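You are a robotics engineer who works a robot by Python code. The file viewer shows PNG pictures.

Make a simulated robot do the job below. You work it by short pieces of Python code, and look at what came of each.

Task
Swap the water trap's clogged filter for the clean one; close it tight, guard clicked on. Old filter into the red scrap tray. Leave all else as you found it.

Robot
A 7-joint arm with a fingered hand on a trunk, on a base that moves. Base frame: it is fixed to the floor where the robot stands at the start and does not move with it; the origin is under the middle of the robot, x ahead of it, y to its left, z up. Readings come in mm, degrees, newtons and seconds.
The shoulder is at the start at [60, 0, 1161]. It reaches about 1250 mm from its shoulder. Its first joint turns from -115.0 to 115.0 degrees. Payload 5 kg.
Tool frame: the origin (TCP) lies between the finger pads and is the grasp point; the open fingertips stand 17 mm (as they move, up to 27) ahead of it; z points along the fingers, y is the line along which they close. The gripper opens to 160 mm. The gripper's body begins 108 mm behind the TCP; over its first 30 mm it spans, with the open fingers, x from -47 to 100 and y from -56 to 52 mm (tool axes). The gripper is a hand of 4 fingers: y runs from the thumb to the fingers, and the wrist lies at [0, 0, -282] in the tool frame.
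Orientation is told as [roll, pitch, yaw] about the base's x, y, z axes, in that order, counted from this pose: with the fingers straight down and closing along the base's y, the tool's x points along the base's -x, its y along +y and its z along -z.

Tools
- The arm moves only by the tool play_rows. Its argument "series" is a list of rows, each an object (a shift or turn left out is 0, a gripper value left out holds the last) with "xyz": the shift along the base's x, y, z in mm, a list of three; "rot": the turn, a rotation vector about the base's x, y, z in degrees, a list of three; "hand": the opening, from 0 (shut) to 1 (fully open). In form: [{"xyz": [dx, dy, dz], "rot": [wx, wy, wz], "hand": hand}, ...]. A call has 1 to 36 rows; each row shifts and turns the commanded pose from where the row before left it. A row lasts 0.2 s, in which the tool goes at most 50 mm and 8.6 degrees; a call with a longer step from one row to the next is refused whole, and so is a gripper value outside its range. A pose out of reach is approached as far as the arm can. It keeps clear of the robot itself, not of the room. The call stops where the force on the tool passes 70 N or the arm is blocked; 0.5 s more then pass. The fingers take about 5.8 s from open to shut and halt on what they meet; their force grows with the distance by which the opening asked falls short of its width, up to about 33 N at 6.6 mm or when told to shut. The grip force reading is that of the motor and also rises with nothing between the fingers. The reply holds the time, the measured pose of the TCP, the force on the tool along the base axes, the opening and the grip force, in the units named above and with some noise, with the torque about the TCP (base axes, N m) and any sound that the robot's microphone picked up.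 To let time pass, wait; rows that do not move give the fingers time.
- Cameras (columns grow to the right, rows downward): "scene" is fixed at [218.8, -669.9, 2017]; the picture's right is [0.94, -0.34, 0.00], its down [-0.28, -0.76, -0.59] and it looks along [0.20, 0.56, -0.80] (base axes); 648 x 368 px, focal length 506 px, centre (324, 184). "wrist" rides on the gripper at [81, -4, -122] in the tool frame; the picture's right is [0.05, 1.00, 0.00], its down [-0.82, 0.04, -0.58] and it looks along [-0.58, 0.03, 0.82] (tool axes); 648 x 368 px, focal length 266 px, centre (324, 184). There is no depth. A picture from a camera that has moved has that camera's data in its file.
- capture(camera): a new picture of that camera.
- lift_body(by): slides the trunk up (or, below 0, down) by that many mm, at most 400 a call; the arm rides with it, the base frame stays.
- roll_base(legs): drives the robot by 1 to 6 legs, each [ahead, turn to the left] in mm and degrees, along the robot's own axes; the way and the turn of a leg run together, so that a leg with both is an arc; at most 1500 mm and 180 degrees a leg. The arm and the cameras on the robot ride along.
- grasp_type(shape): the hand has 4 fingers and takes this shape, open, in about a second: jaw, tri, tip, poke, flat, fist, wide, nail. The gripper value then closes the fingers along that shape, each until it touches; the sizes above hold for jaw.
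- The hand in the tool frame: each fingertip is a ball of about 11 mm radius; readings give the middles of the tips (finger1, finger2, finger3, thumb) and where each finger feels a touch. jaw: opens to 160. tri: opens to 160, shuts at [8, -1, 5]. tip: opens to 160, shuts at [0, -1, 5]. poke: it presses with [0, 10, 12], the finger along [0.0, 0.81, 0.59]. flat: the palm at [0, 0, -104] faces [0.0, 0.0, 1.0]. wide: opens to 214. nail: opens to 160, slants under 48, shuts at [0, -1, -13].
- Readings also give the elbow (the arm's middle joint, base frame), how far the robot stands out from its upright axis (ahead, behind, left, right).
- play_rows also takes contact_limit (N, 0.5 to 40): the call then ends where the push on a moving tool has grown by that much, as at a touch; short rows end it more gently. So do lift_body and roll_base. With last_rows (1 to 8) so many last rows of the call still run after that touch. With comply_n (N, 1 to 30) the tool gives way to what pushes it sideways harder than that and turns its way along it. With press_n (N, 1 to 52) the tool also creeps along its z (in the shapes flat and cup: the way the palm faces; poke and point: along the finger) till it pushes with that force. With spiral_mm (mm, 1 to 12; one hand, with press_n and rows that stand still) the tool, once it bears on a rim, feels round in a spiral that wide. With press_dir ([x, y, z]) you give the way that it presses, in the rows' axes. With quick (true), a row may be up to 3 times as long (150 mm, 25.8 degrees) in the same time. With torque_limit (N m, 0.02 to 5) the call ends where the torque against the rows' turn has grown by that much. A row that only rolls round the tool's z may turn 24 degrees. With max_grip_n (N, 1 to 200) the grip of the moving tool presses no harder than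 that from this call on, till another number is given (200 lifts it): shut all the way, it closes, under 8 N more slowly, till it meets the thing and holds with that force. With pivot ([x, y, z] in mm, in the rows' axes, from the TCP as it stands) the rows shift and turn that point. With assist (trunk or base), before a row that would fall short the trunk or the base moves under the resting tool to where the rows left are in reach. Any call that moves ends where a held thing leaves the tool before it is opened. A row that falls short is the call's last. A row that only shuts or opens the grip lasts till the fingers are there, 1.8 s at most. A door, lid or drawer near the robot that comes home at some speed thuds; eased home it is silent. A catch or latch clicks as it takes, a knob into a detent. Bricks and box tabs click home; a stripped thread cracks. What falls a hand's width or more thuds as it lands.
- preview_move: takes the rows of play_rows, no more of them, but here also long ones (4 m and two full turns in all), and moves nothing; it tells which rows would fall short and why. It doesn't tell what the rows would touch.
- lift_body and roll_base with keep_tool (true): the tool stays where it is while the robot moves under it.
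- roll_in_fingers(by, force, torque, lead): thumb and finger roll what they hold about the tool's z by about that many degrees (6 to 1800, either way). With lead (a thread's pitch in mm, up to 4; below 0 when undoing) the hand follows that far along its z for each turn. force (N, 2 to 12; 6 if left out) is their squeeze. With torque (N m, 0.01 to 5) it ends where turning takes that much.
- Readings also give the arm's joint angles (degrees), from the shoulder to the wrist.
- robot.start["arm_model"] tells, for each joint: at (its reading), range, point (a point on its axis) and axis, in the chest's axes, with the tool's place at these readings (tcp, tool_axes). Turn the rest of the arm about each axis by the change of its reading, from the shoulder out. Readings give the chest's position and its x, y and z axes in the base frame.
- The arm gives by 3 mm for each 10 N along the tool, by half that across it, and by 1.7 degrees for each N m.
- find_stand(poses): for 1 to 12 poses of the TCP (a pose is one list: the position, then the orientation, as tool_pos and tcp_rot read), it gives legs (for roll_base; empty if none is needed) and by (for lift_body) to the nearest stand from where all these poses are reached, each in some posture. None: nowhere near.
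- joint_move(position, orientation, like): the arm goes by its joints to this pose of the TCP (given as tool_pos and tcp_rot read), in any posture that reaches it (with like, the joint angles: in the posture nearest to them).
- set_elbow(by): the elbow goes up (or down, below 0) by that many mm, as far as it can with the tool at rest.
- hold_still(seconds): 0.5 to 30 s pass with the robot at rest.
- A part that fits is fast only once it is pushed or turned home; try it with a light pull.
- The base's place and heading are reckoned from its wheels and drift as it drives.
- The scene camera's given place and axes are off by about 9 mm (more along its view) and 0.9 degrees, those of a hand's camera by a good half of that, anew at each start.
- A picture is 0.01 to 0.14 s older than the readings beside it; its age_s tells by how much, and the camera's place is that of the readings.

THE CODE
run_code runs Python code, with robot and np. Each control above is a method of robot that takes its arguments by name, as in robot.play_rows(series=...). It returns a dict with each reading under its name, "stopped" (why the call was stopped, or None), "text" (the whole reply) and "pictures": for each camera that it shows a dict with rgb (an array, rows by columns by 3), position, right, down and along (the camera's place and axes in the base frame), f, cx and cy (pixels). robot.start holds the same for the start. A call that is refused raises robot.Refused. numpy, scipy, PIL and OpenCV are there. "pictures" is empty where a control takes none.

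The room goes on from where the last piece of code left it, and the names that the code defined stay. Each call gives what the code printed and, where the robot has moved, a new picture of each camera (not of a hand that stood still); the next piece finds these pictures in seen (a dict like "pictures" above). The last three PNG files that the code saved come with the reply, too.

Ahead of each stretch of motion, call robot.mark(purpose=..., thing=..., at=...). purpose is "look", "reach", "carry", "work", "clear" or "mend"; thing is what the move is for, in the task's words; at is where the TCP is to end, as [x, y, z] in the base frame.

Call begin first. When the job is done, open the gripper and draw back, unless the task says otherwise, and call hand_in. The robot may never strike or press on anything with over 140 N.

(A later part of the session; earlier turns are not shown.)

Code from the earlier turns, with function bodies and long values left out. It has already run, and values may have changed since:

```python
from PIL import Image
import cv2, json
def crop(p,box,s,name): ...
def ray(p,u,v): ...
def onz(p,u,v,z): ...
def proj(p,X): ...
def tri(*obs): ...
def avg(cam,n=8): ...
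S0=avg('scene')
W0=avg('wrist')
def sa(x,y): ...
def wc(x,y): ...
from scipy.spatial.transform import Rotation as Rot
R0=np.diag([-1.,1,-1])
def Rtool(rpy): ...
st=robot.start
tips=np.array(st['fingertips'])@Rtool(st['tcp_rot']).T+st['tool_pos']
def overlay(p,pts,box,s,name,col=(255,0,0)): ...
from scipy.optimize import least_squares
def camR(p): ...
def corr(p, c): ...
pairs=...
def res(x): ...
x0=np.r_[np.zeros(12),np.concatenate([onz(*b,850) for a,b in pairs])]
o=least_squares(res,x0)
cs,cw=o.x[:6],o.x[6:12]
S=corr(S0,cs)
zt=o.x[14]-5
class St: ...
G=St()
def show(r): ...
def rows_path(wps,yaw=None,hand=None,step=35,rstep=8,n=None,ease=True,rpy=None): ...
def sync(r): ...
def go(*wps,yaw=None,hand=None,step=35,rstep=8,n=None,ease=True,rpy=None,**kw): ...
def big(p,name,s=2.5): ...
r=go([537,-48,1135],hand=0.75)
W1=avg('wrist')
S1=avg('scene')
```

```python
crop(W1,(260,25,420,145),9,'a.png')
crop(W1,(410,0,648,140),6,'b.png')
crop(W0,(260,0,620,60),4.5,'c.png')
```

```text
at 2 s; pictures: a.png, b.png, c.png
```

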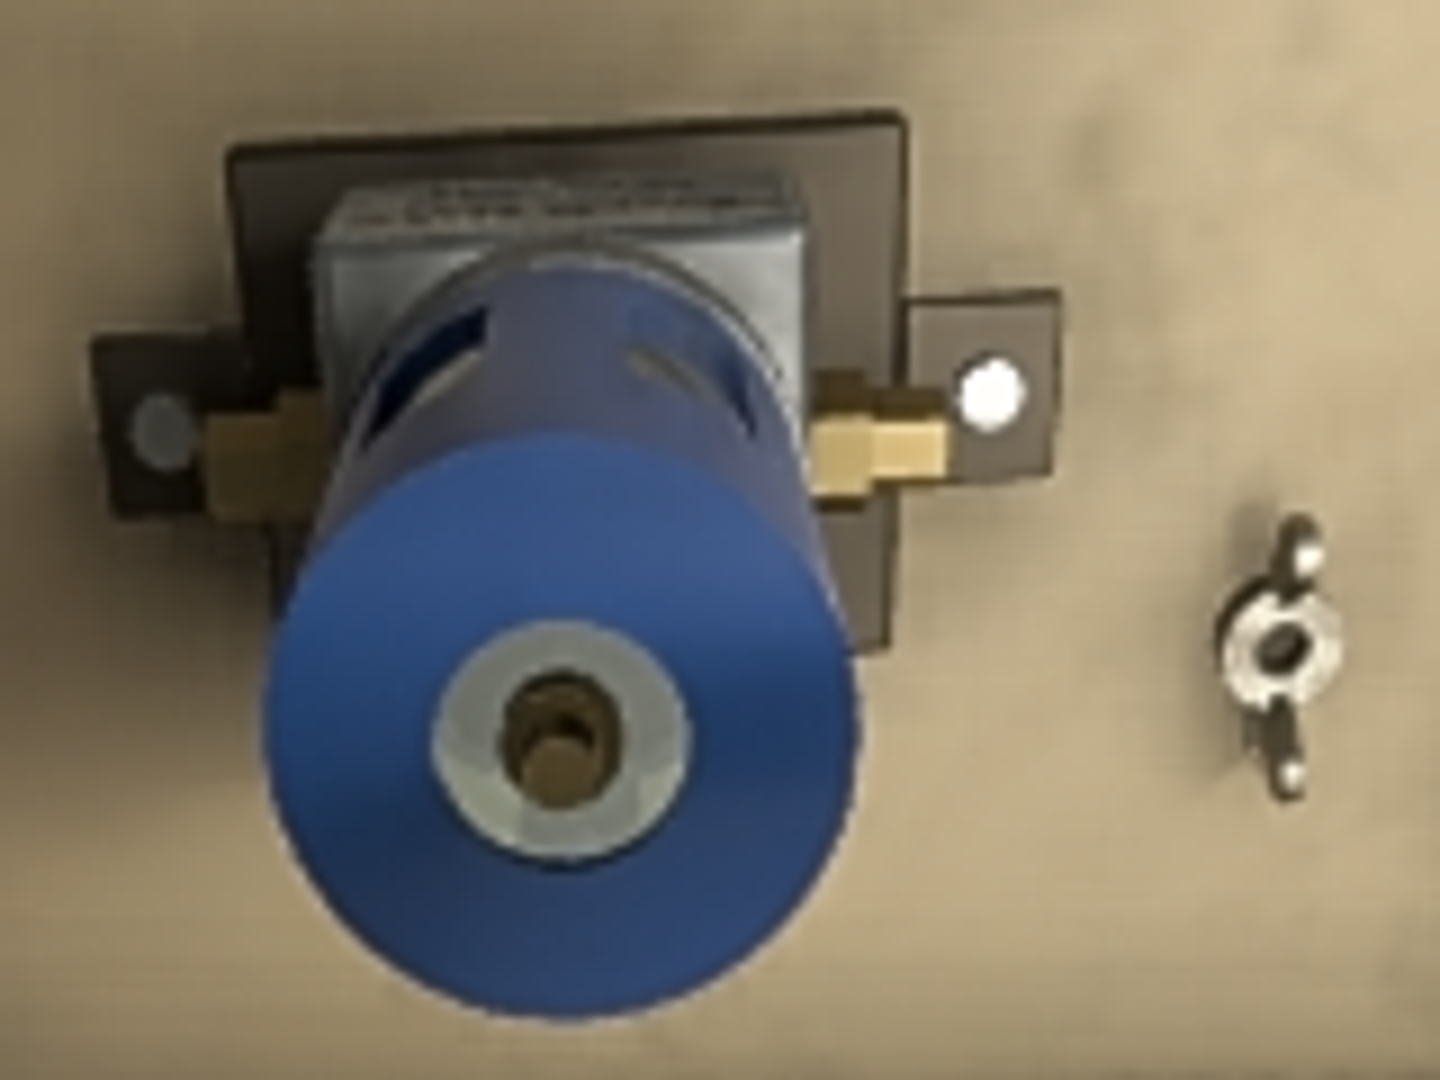

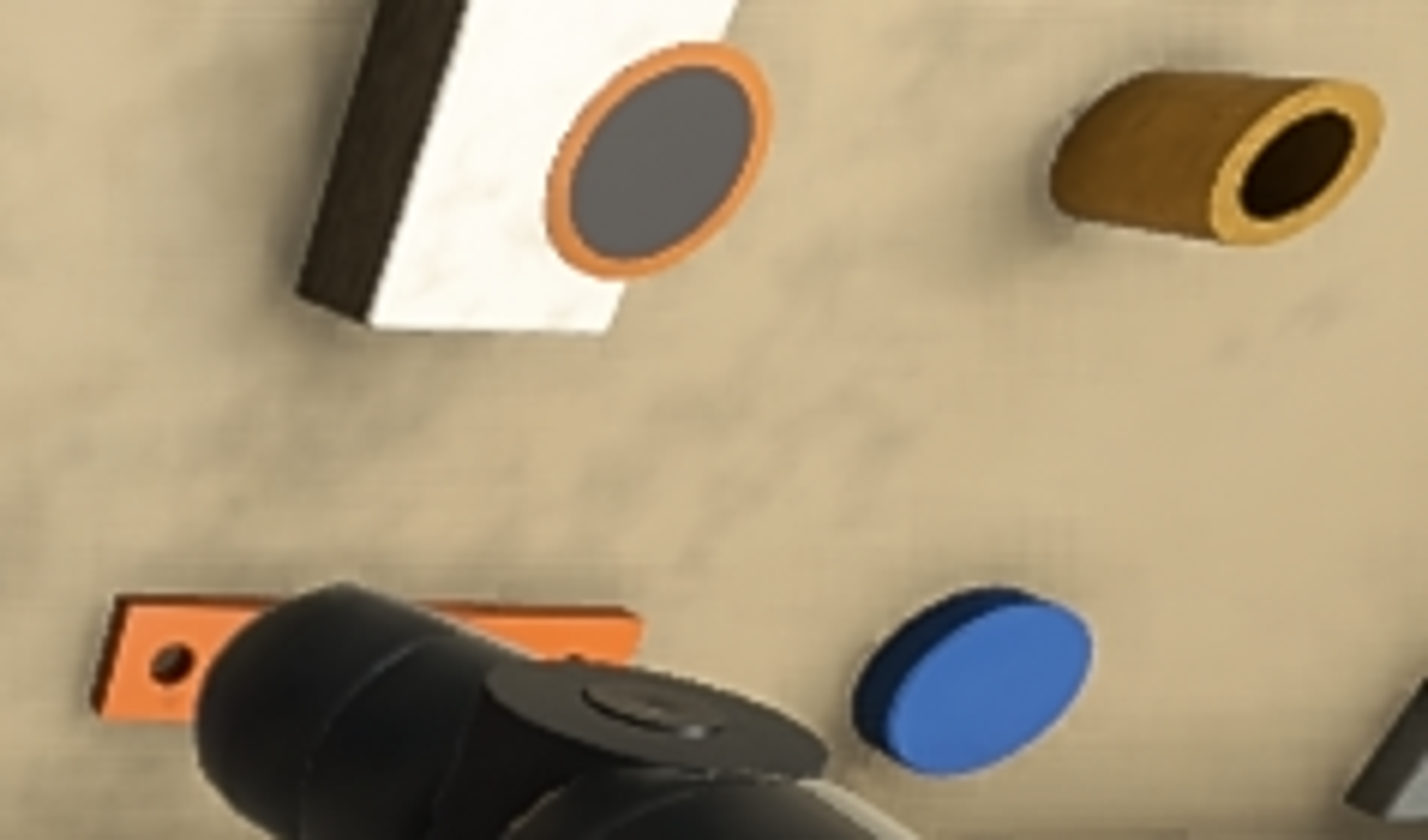

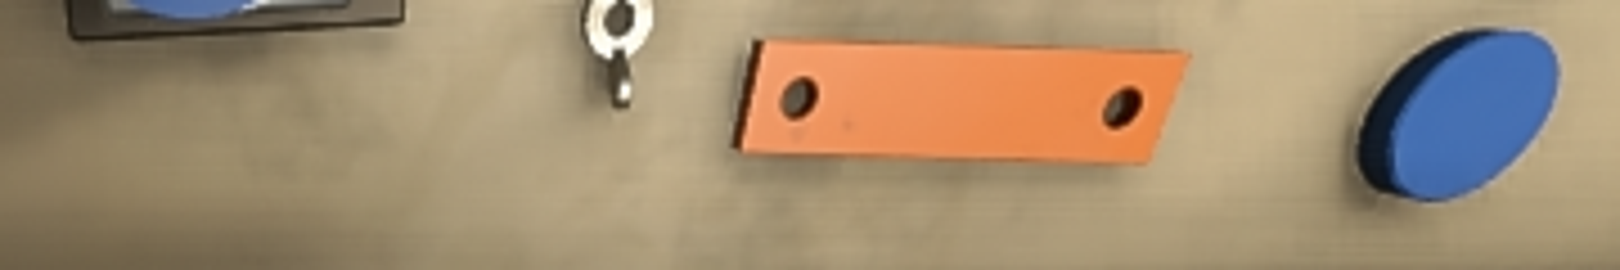

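```python
def A(p,box,s): return lambda x,y:(p,box[0]+x/s,box[1]+y/s)
w1a=A(W1,(260,25),9);w1b=A(W1,(410,0),6);w0c=A(W0,(260,0),4.5);s0a=A(S0,(335,180),12);s0b=A(S0,(280,120),11)
w0f=A(W0,(0,0),2.5);w1f=A(W1,(0,0),2.5);s1b=A(S1,(350,40),5)
OBS={
'h1':[s0b(722,419),w0c(1122,107)],
'h2':[s0b(862,677),w0c(798,97),w1b(172,664)],
'disc':[s0b(585,165),w0c(1475,116),w1b(989,686)],
'wing1':[w0c(619,17),w1a(1283,650)],
'patch':[s0b(410,587),w1b(661,161)],
'filt':[s0b(243,273),w1b(1298,164)],
'boltn':[s0a(513,857),w1a(163,430)],
'boltf':[s0a(248,437),w1a(992,394)],
'pl1':[s0a(133,545),w1a(905,122)],
'pl2':[s0a(333,865),w1a(227,158)],
'pl3':[s0a(627,733),w0c(72,39)],
'pl4':[w0c(403,22),w1a(888,648)],
'gtop':[s0a(420,277),w1a(562,738)],
'wing2':[sa(458,782),w1f(565,80)],
'bxc':[s0b(573,678),w1b(369,326)],
'bxc2':[s0b(502,550),w1b(610,331)],
'fa':[s1b(482,881),w0f(482,341),w1f(552,584)],
'fb':[s1b(412,788),w0f(631,335),w1f(686,581)],
'tc':[sa(728,703),wc(1112,768)],
}
TIPS=[(S0,tips[0],(381.7,123)),(S0,tips[1],(393.7,120)),(S0,tips[3],(430,180.8))]
EXTRA=[]
def C(p): return corr(p,cs if p['f']>400 else cw)
def bundle(verbose=True):
    global cs,cw,PT
    names=list(OBS)
    def res(x):
        a,b=x[:6],x[6:12];X=dict(zip(names,x[12:].reshape(-1,3)));cache={}
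        def CC(p):
            if id(p) not in cache: cache[id(p)]=corr(p,a if p['f']>400 else b)
            return cache[id(p)]
        r=list(a/[6,6,9,.6,.6,.6])+list(b/[3,3,5,.35,.35,.35])
        for n in names:
            for p,u,v in OBS[n]: r+=list((proj(CC(p),X[n])-[u,v])/(.4 if p['f']>400 else .5))
        r+=[(X['h1'][2]-X['h2'][2])/.2,(X['boltn'][2]-X['boltf'][2])/.2]+[(X['pl1'][2]-X[k][2])/.3 for k in['pl2','pl3','pl4']]
        for p,t,uv in TIPS: r+=list((proj(CC(p),t)-uv)/2)
        for f in EXTRA: r+=list(f(X,CC))
        return np.array(r)
    x0=np.r_[cs,cw,np.concatenate([tri(*[(C(p),u,v) for p,u,v in OBS[n]])[0] for n in names])]
    o=least_squares(res,x0,loss='soft_l1');cs,cw=o.x[:6],o.x[6:12];PT=dict(zip(names,o.x[12:].reshape(-1,3)))
    sd=np.sqrt(np.diag(np.linalg.inv(o.jac.T@o.jac)))
    with np.printoptions(precision=2): print(o.cost,cs,cw,sd[6:12])
    if verbose:
        for i,n in enumerate(names): print(n,PT[n],sd[12+3*i:15+3*i],[np.round(proj(C(p),PT[n])-[u,v],1).tolist() for p,u,v in OBS[n]])
bundle()
```

```text
13.511006392084779 [-1.78 -1.12 25.33  0.64 -0.81 -0.43] [-2.73  2.11  2.04  0.03 -0.02 -0.86] [3.52 2.51 4.74 0.25 0.27 0.21]
h1 [572.8 189.4 908.6] [3.5 4.3 4.9] [[0.0, 0.2], [0.1, 0.0]]
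h2 [576.  101.3 908.6] [3.4 4.  4.9] [[-0.1, -0.0], [0.0, -0.0], [-0.1, 0.1]]
disc [568.6 284.2 909.1] [3.5 4.8 5.4] [[-0.4, -0.1], [-0.5, -0.1], [0.3, 0.2]]
wing1 [561.4  49.1 908.7] [3.4 4.  5.1] [[0.0, -0.0], [-0.0, 0.0]]
patch [473.8 145.  935.8] [3.4 6.  8.5] [[-0.1, -0.1], [-0.1, 0.0]]
filt [467.2 257.5 932.4] [3.4 7.1 7.8] [[-0.0, 0.1], [0.0, 0.0]]
boltn [ 543.5 -112.3  902.5] [3.4 3.9 5. ] [[-0.0, 0.1], [0.1, 0.0]]
boltf [530.8   2.5 902.5] [3.4 4.  5. ] [[0.3, -0.2], [-0.0, -0.2]]
pl1 [498.3 -14.6 904.6] [3.4 3.9 4.7] [[0.5, -0.8], [-0.1, -0.3]]
pl2 [ 508.3 -102.4  904.6] [3.4 3.9 4.7] [[0.3, -0.1], [-0.0, -0.2]]
pl3 [575.7 -94.8 904.6] [3.4 4.  4.7] [[-0.2, 0.4], [0.1, 0.2]]
pl4 [566.2  -7.  904.6] [3.4 3.9 4.7] [[-0.1, 0.0], [0.1, -0.0]]
gtop [ 536.9  -54.8 1036.1] [3.2 3.7 4.8] [[-0.1, 0.0], [-0.0, 0.0]]
wing2 [ 502.2 -170.7  904.9] [3.4 4.  5. ] [[-0.3, 0.1], [-0.0, 0.2]]
bxc [502.5 105.5 934.9] [3.5 5.2 7.9] [[0.1, 0.0], [0.1, -0.1]]
bxc2 [501.7 155.7 925.3] [ 3.7  7.2 10.3] [[0.0, 0.0], [0.0, -0.0]]
fa [ 677.4 -155.8 1053.9] [3.2 3.7 4.5] [[-0.2, 0.2], [-0.3, 0.1], [0.4, 0.1]]
fb [ 671.7  -98.3 1053.1] [3.2 3.7 4.5] [[-0.2, -0.1], [-0.1, 0.3], [-0.0, -0.3]]
tc [ 635.1 -184.9  926.8] [3.4 4.  4.9] [[0.4, -0.1], [0.1, -0.3]]
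at 2 s; pictures: none, as the robot has not moved
```

```python
def circ(c,r,n=60): 
    t=np.linspace(0,2*np.pi,n,endpoint=False); return np.array(c)+r*np.stack([np.cos(t),np.sin(t),0*t],1)
def sph(p,c,r,n=40):
    d=c-p['position'];L=np.linalg.norm(d);d=d/L;a=np.cross(d,[1,0,0]);a/=np.linalg.norm(a);b=np.cross(d,a)
    t=np.linspace(0,2*np.pi,n,endpoint=False); rr=r*L/np.sqrt(L*L-r*r)
    return c+rr*(np.outer(np.cos(t),a)+np.outer(np.sin(t),b))
def readings(n=10):
    rs=[robot.capture(camera='wrist') for i in range(n)]
    return {k:np.mean([r[k] for r in rs],0) for k in ['tool_pos','tcp_rot','fingertips','contact_force','torque','opening'] if k in rs[0]}
rd=readings();print(rd)
print(robot.capture(camera='wrist')['text'])
def wtips(r): return np.array(r['fingertips'])@Rtool(r['tcp_rot']).T+r['tool_pos']
t1=wtips(rd if 'fingertips' in rd else r)
overlay(C(W1),np.vstack([sph(C(W1),t,11) for t in t1]+[circ(PT['gtop'],28)]),(140,20,540,260),4,'a.png')
def topview(p,z,x0,x1,y0,y1,s=2):
    xs=np.arange(x1,x0,-1/s);ys=np.arange(y1,y0,-1/s)
    X,Y=np.meshgrid(xs,ys,indexing='ij');uv=proj(p,np.stack([X,Y,0*X+z],-1)).astype(np.float32)-.5
    im=cv2.remap(p['rgb'],uv[...,0],uv[...,1],cv2.INTER_CUBIC)
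    for x in range(int(np.ceil(x0/50)*50),int(x1),50):
        cv2.line(im,(0,int((x1-x)*s)),(im.shape[1],int((x1-x)*s)),(0,255,0),1);cv2.putText(im,str(x),(2,int((x1-x)*s)-2),0,.5,(255,255,0))
    for y in range(int(np.ceil(y0/50)*50),int(y1),50):
        cv2.line(im,(int((y1-y)*s),0),(int((y1-y)*s),im.shape[0]),(0,255,0),1);cv2.putText(im,str(y),(int((y1-y)*s)+2,14),0,.5,(255,255,0))
    return im
Image.fromarray(np.vstack([topview(C(S0),897,380,700,-380,400),topview(C(W1),897,380,700,-380,400)])).save('b.png')
```

```text
{}
taken
at 2 s; pictures: a.png, b.png
```

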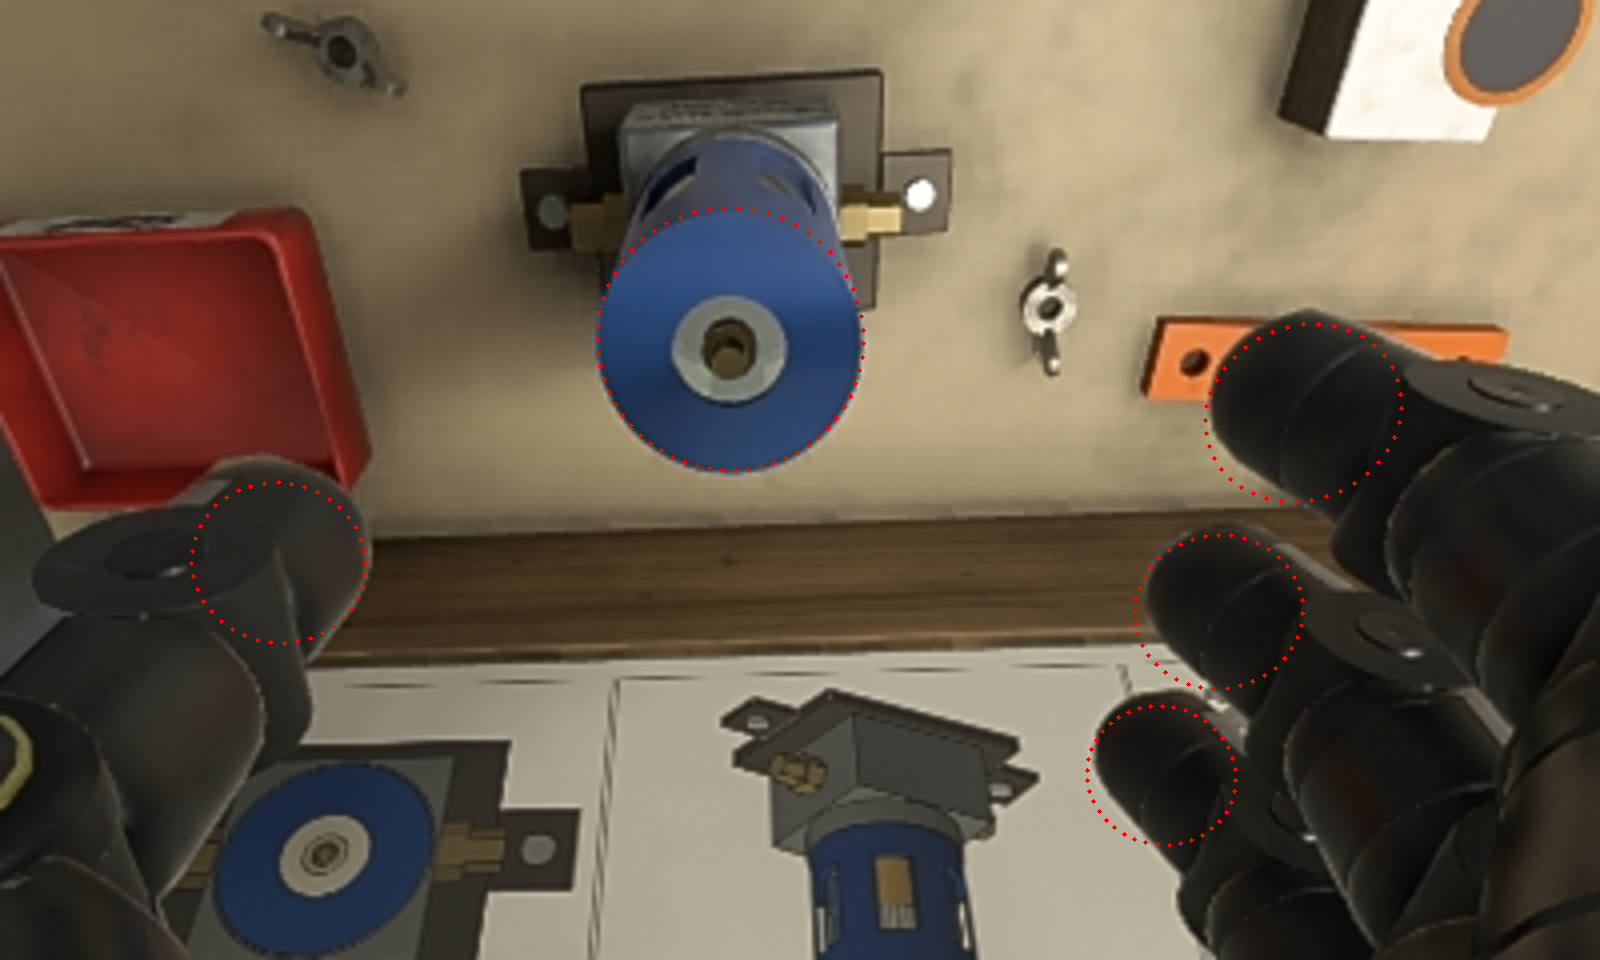

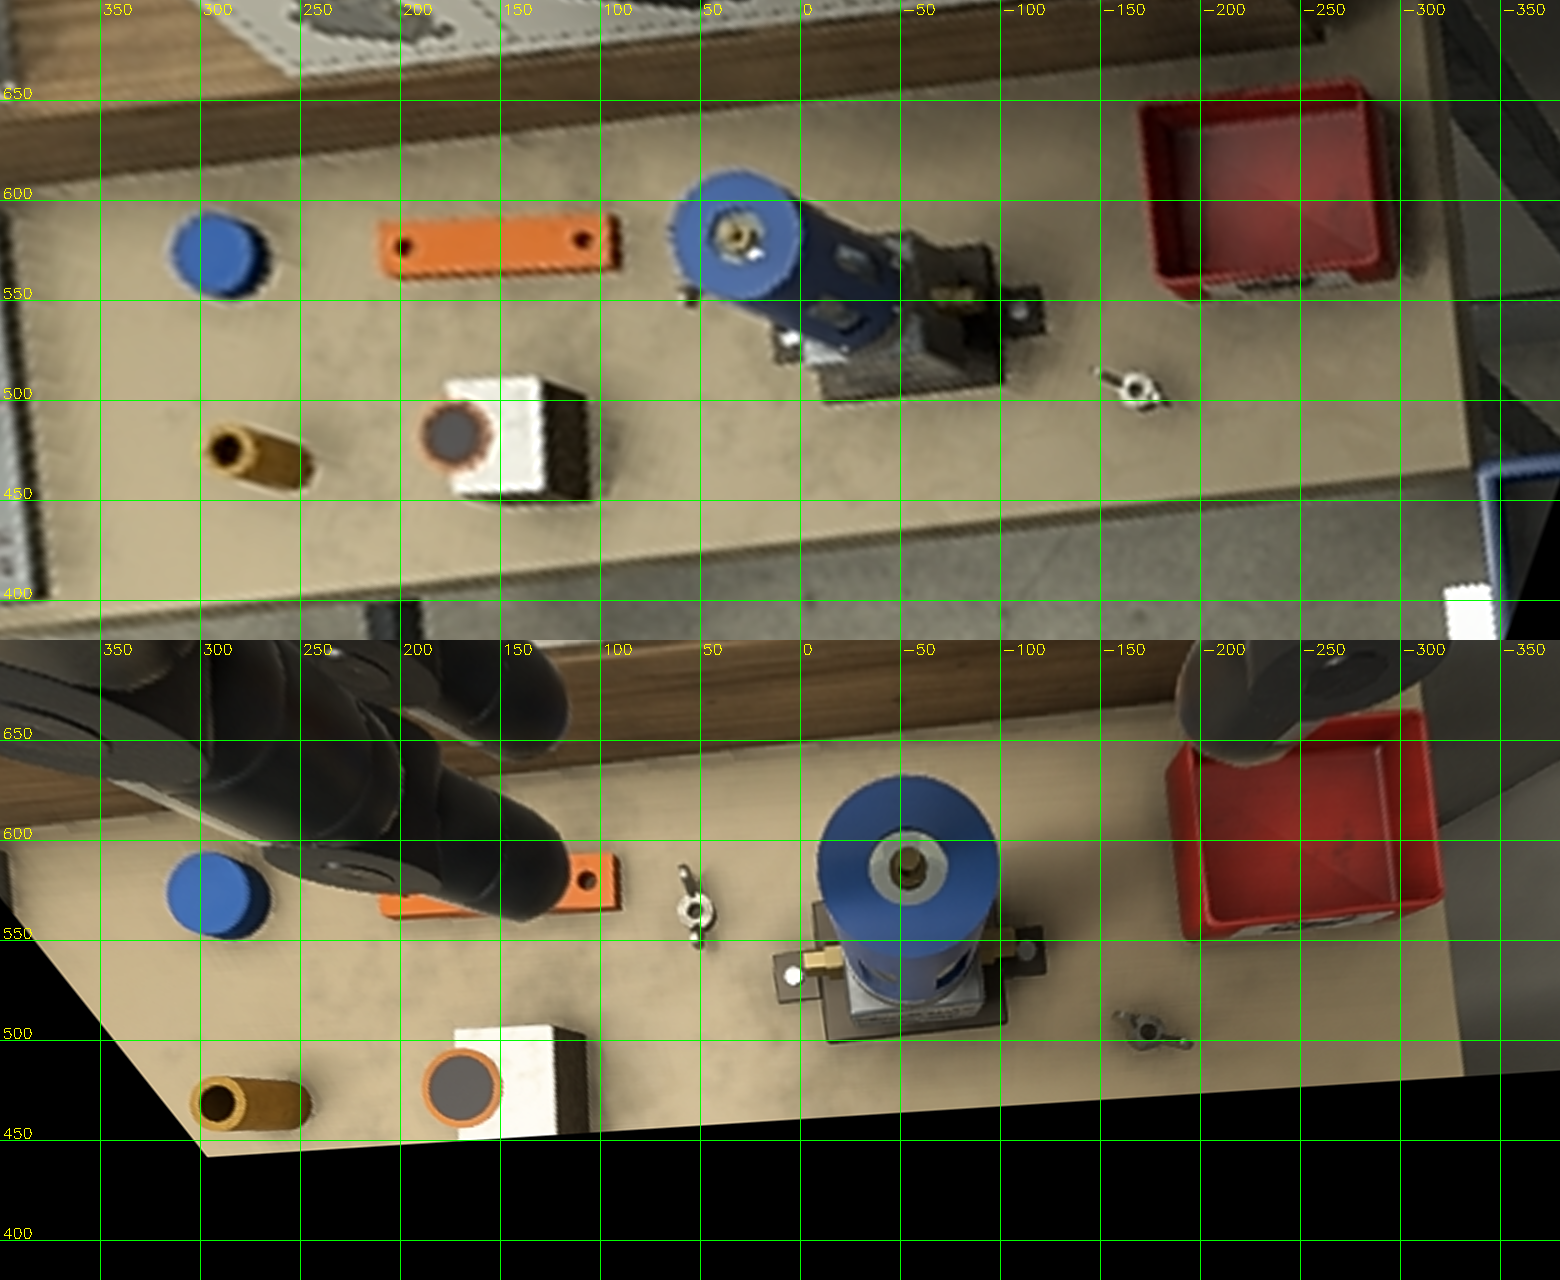

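```python
def T(*obs): return tri(*[(C(p),u,v) for p,u,v in obs])
print('shelf corner',T(s1b(555,1170),w0f(297,245)))
print('board corner',T(s1b(535,1113),w0f(341,253)))
print('board corner L',T(s1b(82,485),w0f(1297,214)))
print('shelf low',onz(C(W0),410/2.5,212/2.5,897))
crop(S1,(400,230,530,340),9,'a.png')
# label rectified
ex=PT['pl1']-PT['pl2'];ex/=np.linalg.norm(ex);nx=np.array([-ex[1],ex[0],0]);c0=(PT['boltn']+PT['boltf'])/2
a,b=np.meshgrid(np.linspace(40,-40,800),np.linspace(50,-5,550))
X=c0+nx*28+a[...,None]*ex+b[...,None]*np.array([0,0,1.])
uv=proj(C(W1),X).astype(np.float32)-.5;im=cv2.remap(W1['rgb'],uv[...,0],uv[...,1],cv2.INTER_CUBIC)
uv=proj(C(S1),X).astype(np.float32)-.5;im2=cv2.remap(S0['rgb'],uv[...,0],uv[...,1],cv2.INTER_CUBIC)
Image.fromarray(np.hstack([im,im2])).save('b.png')
```

```text
shelf corner (array([ 670.2, -266.1,  984.2]), [0.7, 0.7])
board corner (array([ 670.5, -241.5,  992.7]), [1.6, 1.6])
board corner L (array([624.9, 177. , 990.9]), [0.3, 0.3])
shelf low [ 677.5 -260.   897. ]
at 2 s; pictures: a.png, b.png
```

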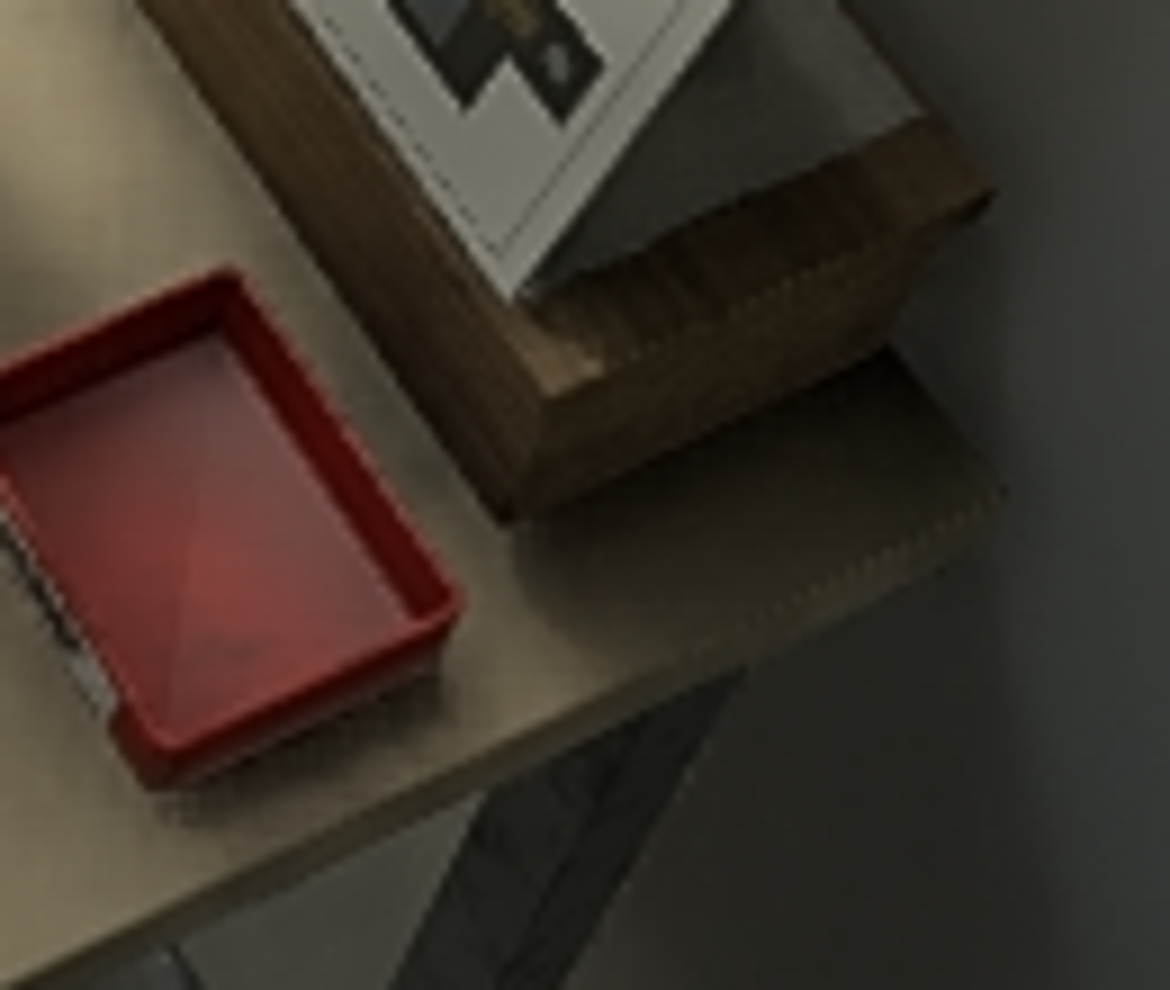

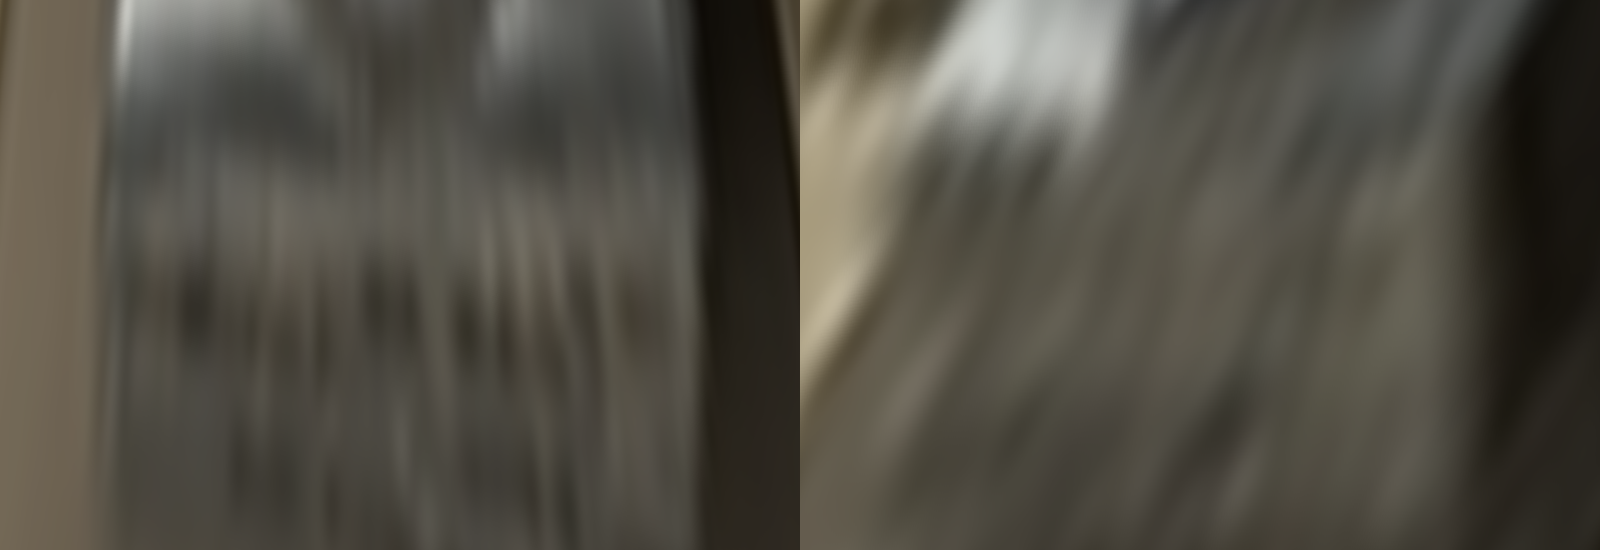

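```python
robot.mark(purpose='reach',thing='guard',at=[538,-55,1018])
G.pos=np.array([537.8,-48.8,1135.])
r=go([538,-55,1062],hand=0.56)
W2=avg('wrist');r2=r
overlay(C(W2),np.vstack([sph(C(W2),t,11) for t in wtips(r)]+[circ(PT['gtop'],28)]),(160,10,500,250),4.5,'a.png')
crop(W2,(240,30,420,200),7,'b.png')
```

```text
{'stopped': None, 'clock': 2.6, 'tool_pos': [537.5, -54.9, 1060.7], 'tcp_rot': [0.0, 0.1, 0.0], 'contact_force': [0.9, -0.1, -0.1], 'torque': [0.01, -0.03, -0.01], 'opening': 90.0, 'gripper_force': 0.0}
    fingertips: [[30.5, 54.0, 5.3], [0.1, 53.1, 6.5], [-29.7, 53.9, 6.2], [0.0, -58.1, 3.5]] | joint angles: [10.1, 10.2, 3.8, 125.9, -0.9, 44.0, -95.7] | joints allow a turn about the tool's z of: [280.0, -80.0]
at 3 s; pictures: scene, wrist, a.png, b.png
```

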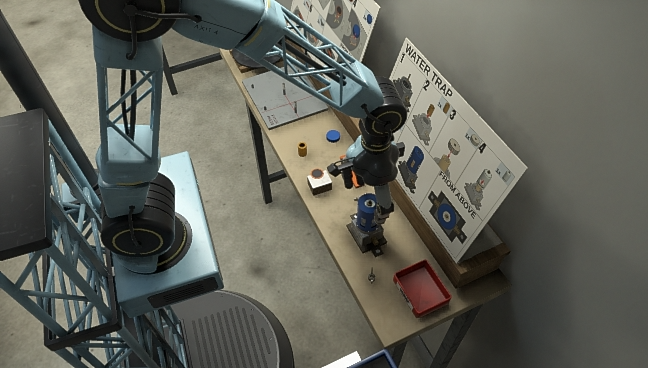

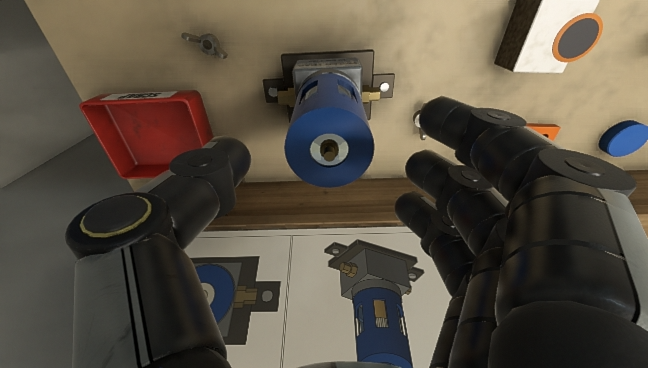

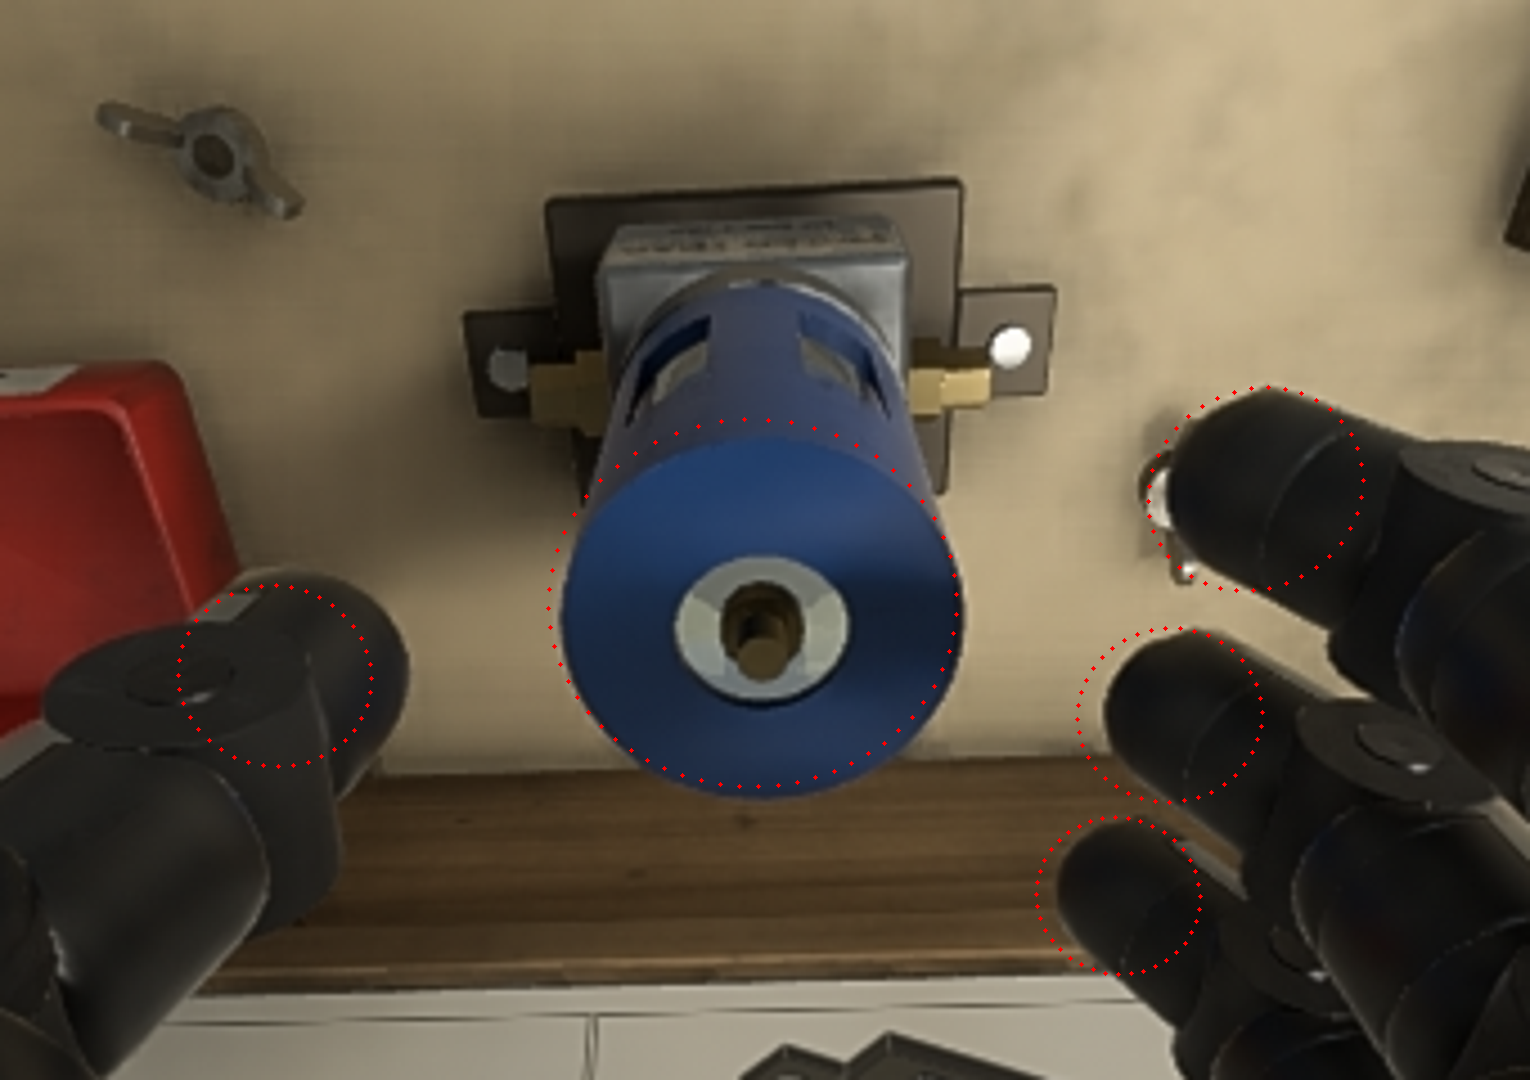

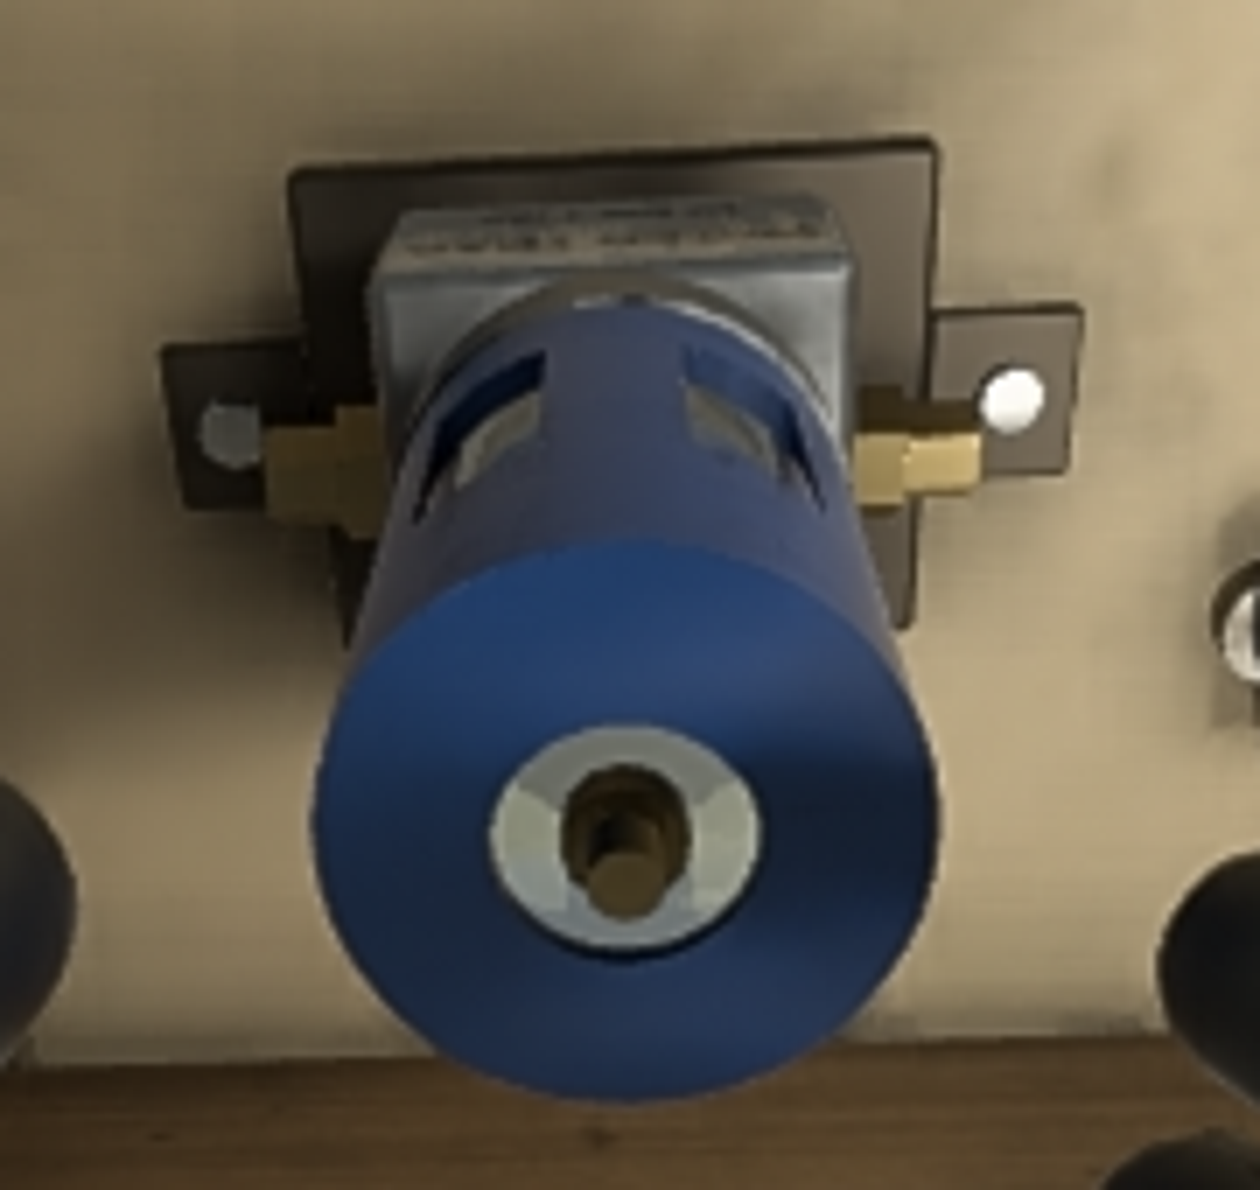

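```python
np.set_printoptions(precision=2,suppress=True)
ps=[robot.capture(camera='wrist')['pictures']['wrist'] for i in range(5)]
for p in ps+[r2['pictures']['wrist'],W1,W0]: print(p['position'],p['along']*100,p['right']*100)
w2b=A(W2,(240,30),7);w2a=A(W2,(160,10),4.5)
OBS['boltf'].append(w2b(1011,400));OBS['boltn'].append(w2b(234,434));OBS['pl1'].append(w2b(937,150));OBS['pl2'].append(w2b(288,182));OBS['pl4'].append(w2b(912,627));OBS['wing2'].append(w2a(212,156))
OBS['gtop'].append(w2b(626,848))
bundle()
overlay(C(W2),np.vstack([sph(C(W2),t,11) for t in wtips(r)]+[circ(PT['gtop'],28),circ(PT['gtop'],12)]),(160,10,500,250),4.5,'a.png')
```

```text
Traceback (most recent call last):
  File "code11", line 4, in <module>
    for p in ps+[r2['pictures']['wrist'],W1,W0]: print(p['position'],p['along']*100,p['right']*100)
                 ~~~~~~~~~~~~~~^^^^^^^^^
KeyError: 'wrist'
at 3 s; pictures: none, as the robot has not moved
```

```python
print(r2['pictures'].keys())
for p in ps+[W2,W1,W0]: print(p['position'],p['along']*100,p['right']*100)
w2b=A(W2,(240,30),7);w2a=A(W2,(160,10),4.5)
OBS['boltf'].append(w2b(1011,400));OBS['boltn'].append(w2b(234,434));OBS['pl1'].append(w2b(937,150));OBS['pl2'].append(w2b(288,182));OBS['pl4'].append(w2b(912,627));OBS['wing2'].append(w2a(212,156))
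OBS['gtop'].append(w2b(626,848))
bundle()
overlay(C(W2),np.vstack([sph(C(W2),t,11) for t in wtips(r)]+[circ(PT['gtop'],28),circ(PT['gtop'],12)]),(160,10,500,250),4.5,'a.png')
```

```text
dict_keys([])
[ 457.2  -57.9 1184.5] [ 57.59   3.11 -81.7 ] [-5.13 99.87  0.17]
[ 457.2  -57.9 1184.5] [ 57.59   3.11 -81.7 ] [-5.13 99.87  0.17]
[ 457.2  -57.9 1184.5] [ 57.59   3.11 -81.7 ] [-5.13 99.87  0.17]
[ 457.2  -57.9 1184.5] [ 57.59   3.11 -81.7 ] [-5.13 99.87  0.17]
[ 457.2  -57.9 1184.5] [ 57.59   3.11 -81.7 ] [-5.13 99.87  0.17]
[ 457.2  -57.9 1184.5] [ 57.59   3.11 -81.7 ] [-5.13 99.87  0.17]
[ 456.8  -53.6 1257.2] [ 57.85   2.92 -81.52] [-5.19 99.87 -0.1 ]
[ 556.2  -32.1 1288.5] [ 57.67   2.98 -81.64] [-5.12 99.87  0.04]
26.675284548721386 [-2.96  8.71 34.98  1.34 -0.66 -0.4 ] [-3.74  0.66  3.   -0.79  0.73 -0.27] [4.12 2.27 5.39 0.21 0.25 0.18]
h1 [577.49 195.22 910.59] [3.51 4.69 5.32] [[-0.0, 0.2], [0.1, 0.1]]
h2 [580.48 106.49 910.58] [3.45 4.48 5.32] [[0.0, 0.0], [0.1, -0.1], [-0.1, 0.1]]
disc [573.32 289.84 913.57] [3.63 5.15 5.66] [[-0.5, -0.4], [-0.1, -0.1], [-0.1, 0.1]]
wing1 [565.96  54.47 908.99] [3.42 4.43 5.52] [[-0.0, 0.0], [0.0, -0.0]]
patch [477.36 146.76 942.13] [3.5  6.55 8.93] [[-0.1, -0.1], [-0.1, 0.0]]
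filt [471.02 257.59 940.74] [3.55 7.48 7.88] [[-0.0, 0.0], [0.0, 0.0]]
boltn [ 547.06 -106.2   904.04] [3.42 4.33 5.36] [[-0.0, -0.0], [0.6, 0.3], [-0.5, -0.2]]
boltf [535.16   7.69 904.04] [3.41 4.38 5.36] [[0.4, -0.1], [0.2, 0.1], [-0.1, -0.3]]
pl1 [502.67  -9.29 905.53] [3.36 4.34 5.07] [[0.6, -0.7], [0.2, 0.1], [-0.3, -0.4]]
pl2 [512.18 -96.71 905.53] [3.35 4.3  5.08] [[0.3, -0.1], [0.3, 0.0], [-0.2, -0.2]]
pl3 [579.89 -88.68 905.56] [3.41 4.39 5.08] [[-0.0, 0.3], [0.1, 0.1]]
pl4 [570.48  -1.53 905.51] [3.41 4.37 5.07] [[-0.0, -0.2], [0.5, 0.2], [-0.3, 0.0]]
gtop [ 538.15  -52.04 1039.68] [3.42 4.22 5.21] [[-0.5, 0.0], [0.1, 0.5], [-0.1, -0.2]]
wing2 [ 506.39 -164.61  905.66] [3.38 4.33 5.29] [[-0.0, -0.0], [-0.0, 0.8], [-0.0, -0.5]]
bxc [505.77 108.04 940.35] [3.62 5.78 8.32] [[0.1, 0.0], [0.0, -0.0]]
bxc2 [505.21 158.18 931.12] [ 3.86  7.94 10.94] [[-0.0, -0.0], [-0.0, 0.0]]
fa [ 678.73 -151.93 1054.14] [3.31 4.29 5.  ] [[-0.3, 0.5], [-0.5, 0.2], [1.7, 0.1]]
fb [ 672.89  -95.15 1054.56] [3.3  4.25 4.95] [[-0.3, 0.1], [-0.5, 0.3], [0.6, -0.1]]
tc [ 638.54 -178.64  926.5 ] [3.48 4.38 5.26] [[0.6, -0.1], [0.1, -0.3]]
at 3 s; pictures: a.png
```

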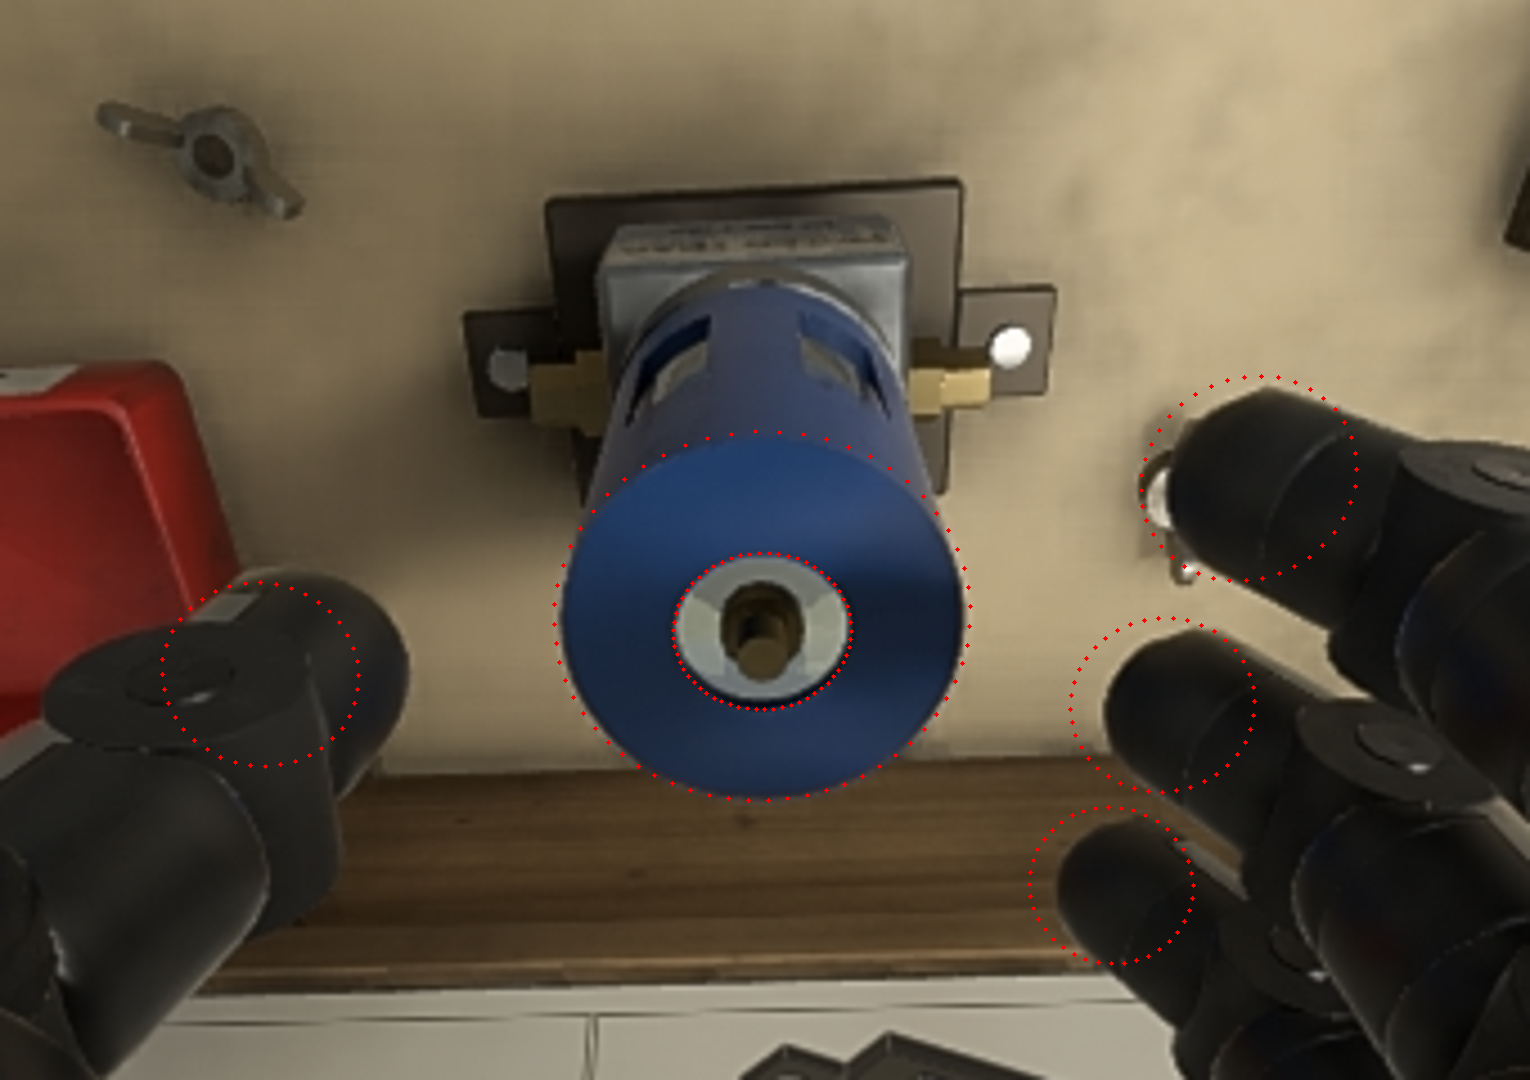

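```python
r=go([538,-54,1020],hand=0.46,step=20)
W3=avg('wrist',4);r3=r
overlay(C(W3),np.vstack([sph(C(W3),t,11) for t in wtips(r)]+[circ(PT['gtop'],27.3),circ(PT['gtop'],12)]),(160,30,500,270),4.5,'a.png')
def grip(h,n=1,**kw):
    r=robot.play_rows(series=[{'hand':h}]*n,**kw);G.hand=h;show(r);return r
r=grip(0.0,3,max_grip_n=12)
W4=avg('wrist',4);r4=r
overlay(C(W4),np.vstack([sph(C(W4),t,11) for t in wtips(r)]+[circ(PT['gtop'],27.3),circ(PT['gtop'],12)]),(160,30,500,270),4.5,'b.png')
```

```text
{'stopped': None, 'clock': 3.7, 'tool_pos': [536.1, -54.7, 1019.5], 'tcp_rot': [0.0, 0.0, 0.0], 'contact_force': [-0.1, 1.0, 1.6], 'torque': [0.02, 0.0, -0.02], 'opening': 68.3, 'gripper_force': 0.0}
    fingertips: [[29.8, 44.5, 5.6], [0.0, 44.4, 5.5], [-30.3, 43.9, 5.7], [-0.1, -47.3, 4.1]] | joint angles: [9.9, 13.6, 3.8, 127.9, -1.4, 38.5, -95.2] | joints allow a turn about the tool's z of: [330.0, -140.0]
{'stopped': None, 'clock': 6.7, 'tool_pos': [536.8, -55.2, 1019.9], 'tcp_rot': [0.1, 0.0, 0.0], 'contact_force': [0.1, -0.9, 0.2], 'torque': [0.0, -0.01, 0.04], 'opening': 39.6, 'gripper_force': 7.9}
    mean force: [-0.22, -0.39, 0.2] | fingertips: [[29.5, 16.4, 6.1], [0.0, 36.1, 5.8], [-30.1, 21.7, 5.6], [0.1, -38.4, 3.9]] | touch: [[24.3, 9.9, 5.8], [1.0, 27.2, 5.9], [-25.4, 15.4, 6.5], [-1.7, -28.1, 4.2]] | joint angles: [10.0, 13.7, 3.8, 128.0, -1.3, 38.4, -95.2] | joints allow a turn about the tool's z of: [330.0, -140.0]
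at 7 s; pictures: scene, wrist, a.png, b.png
```

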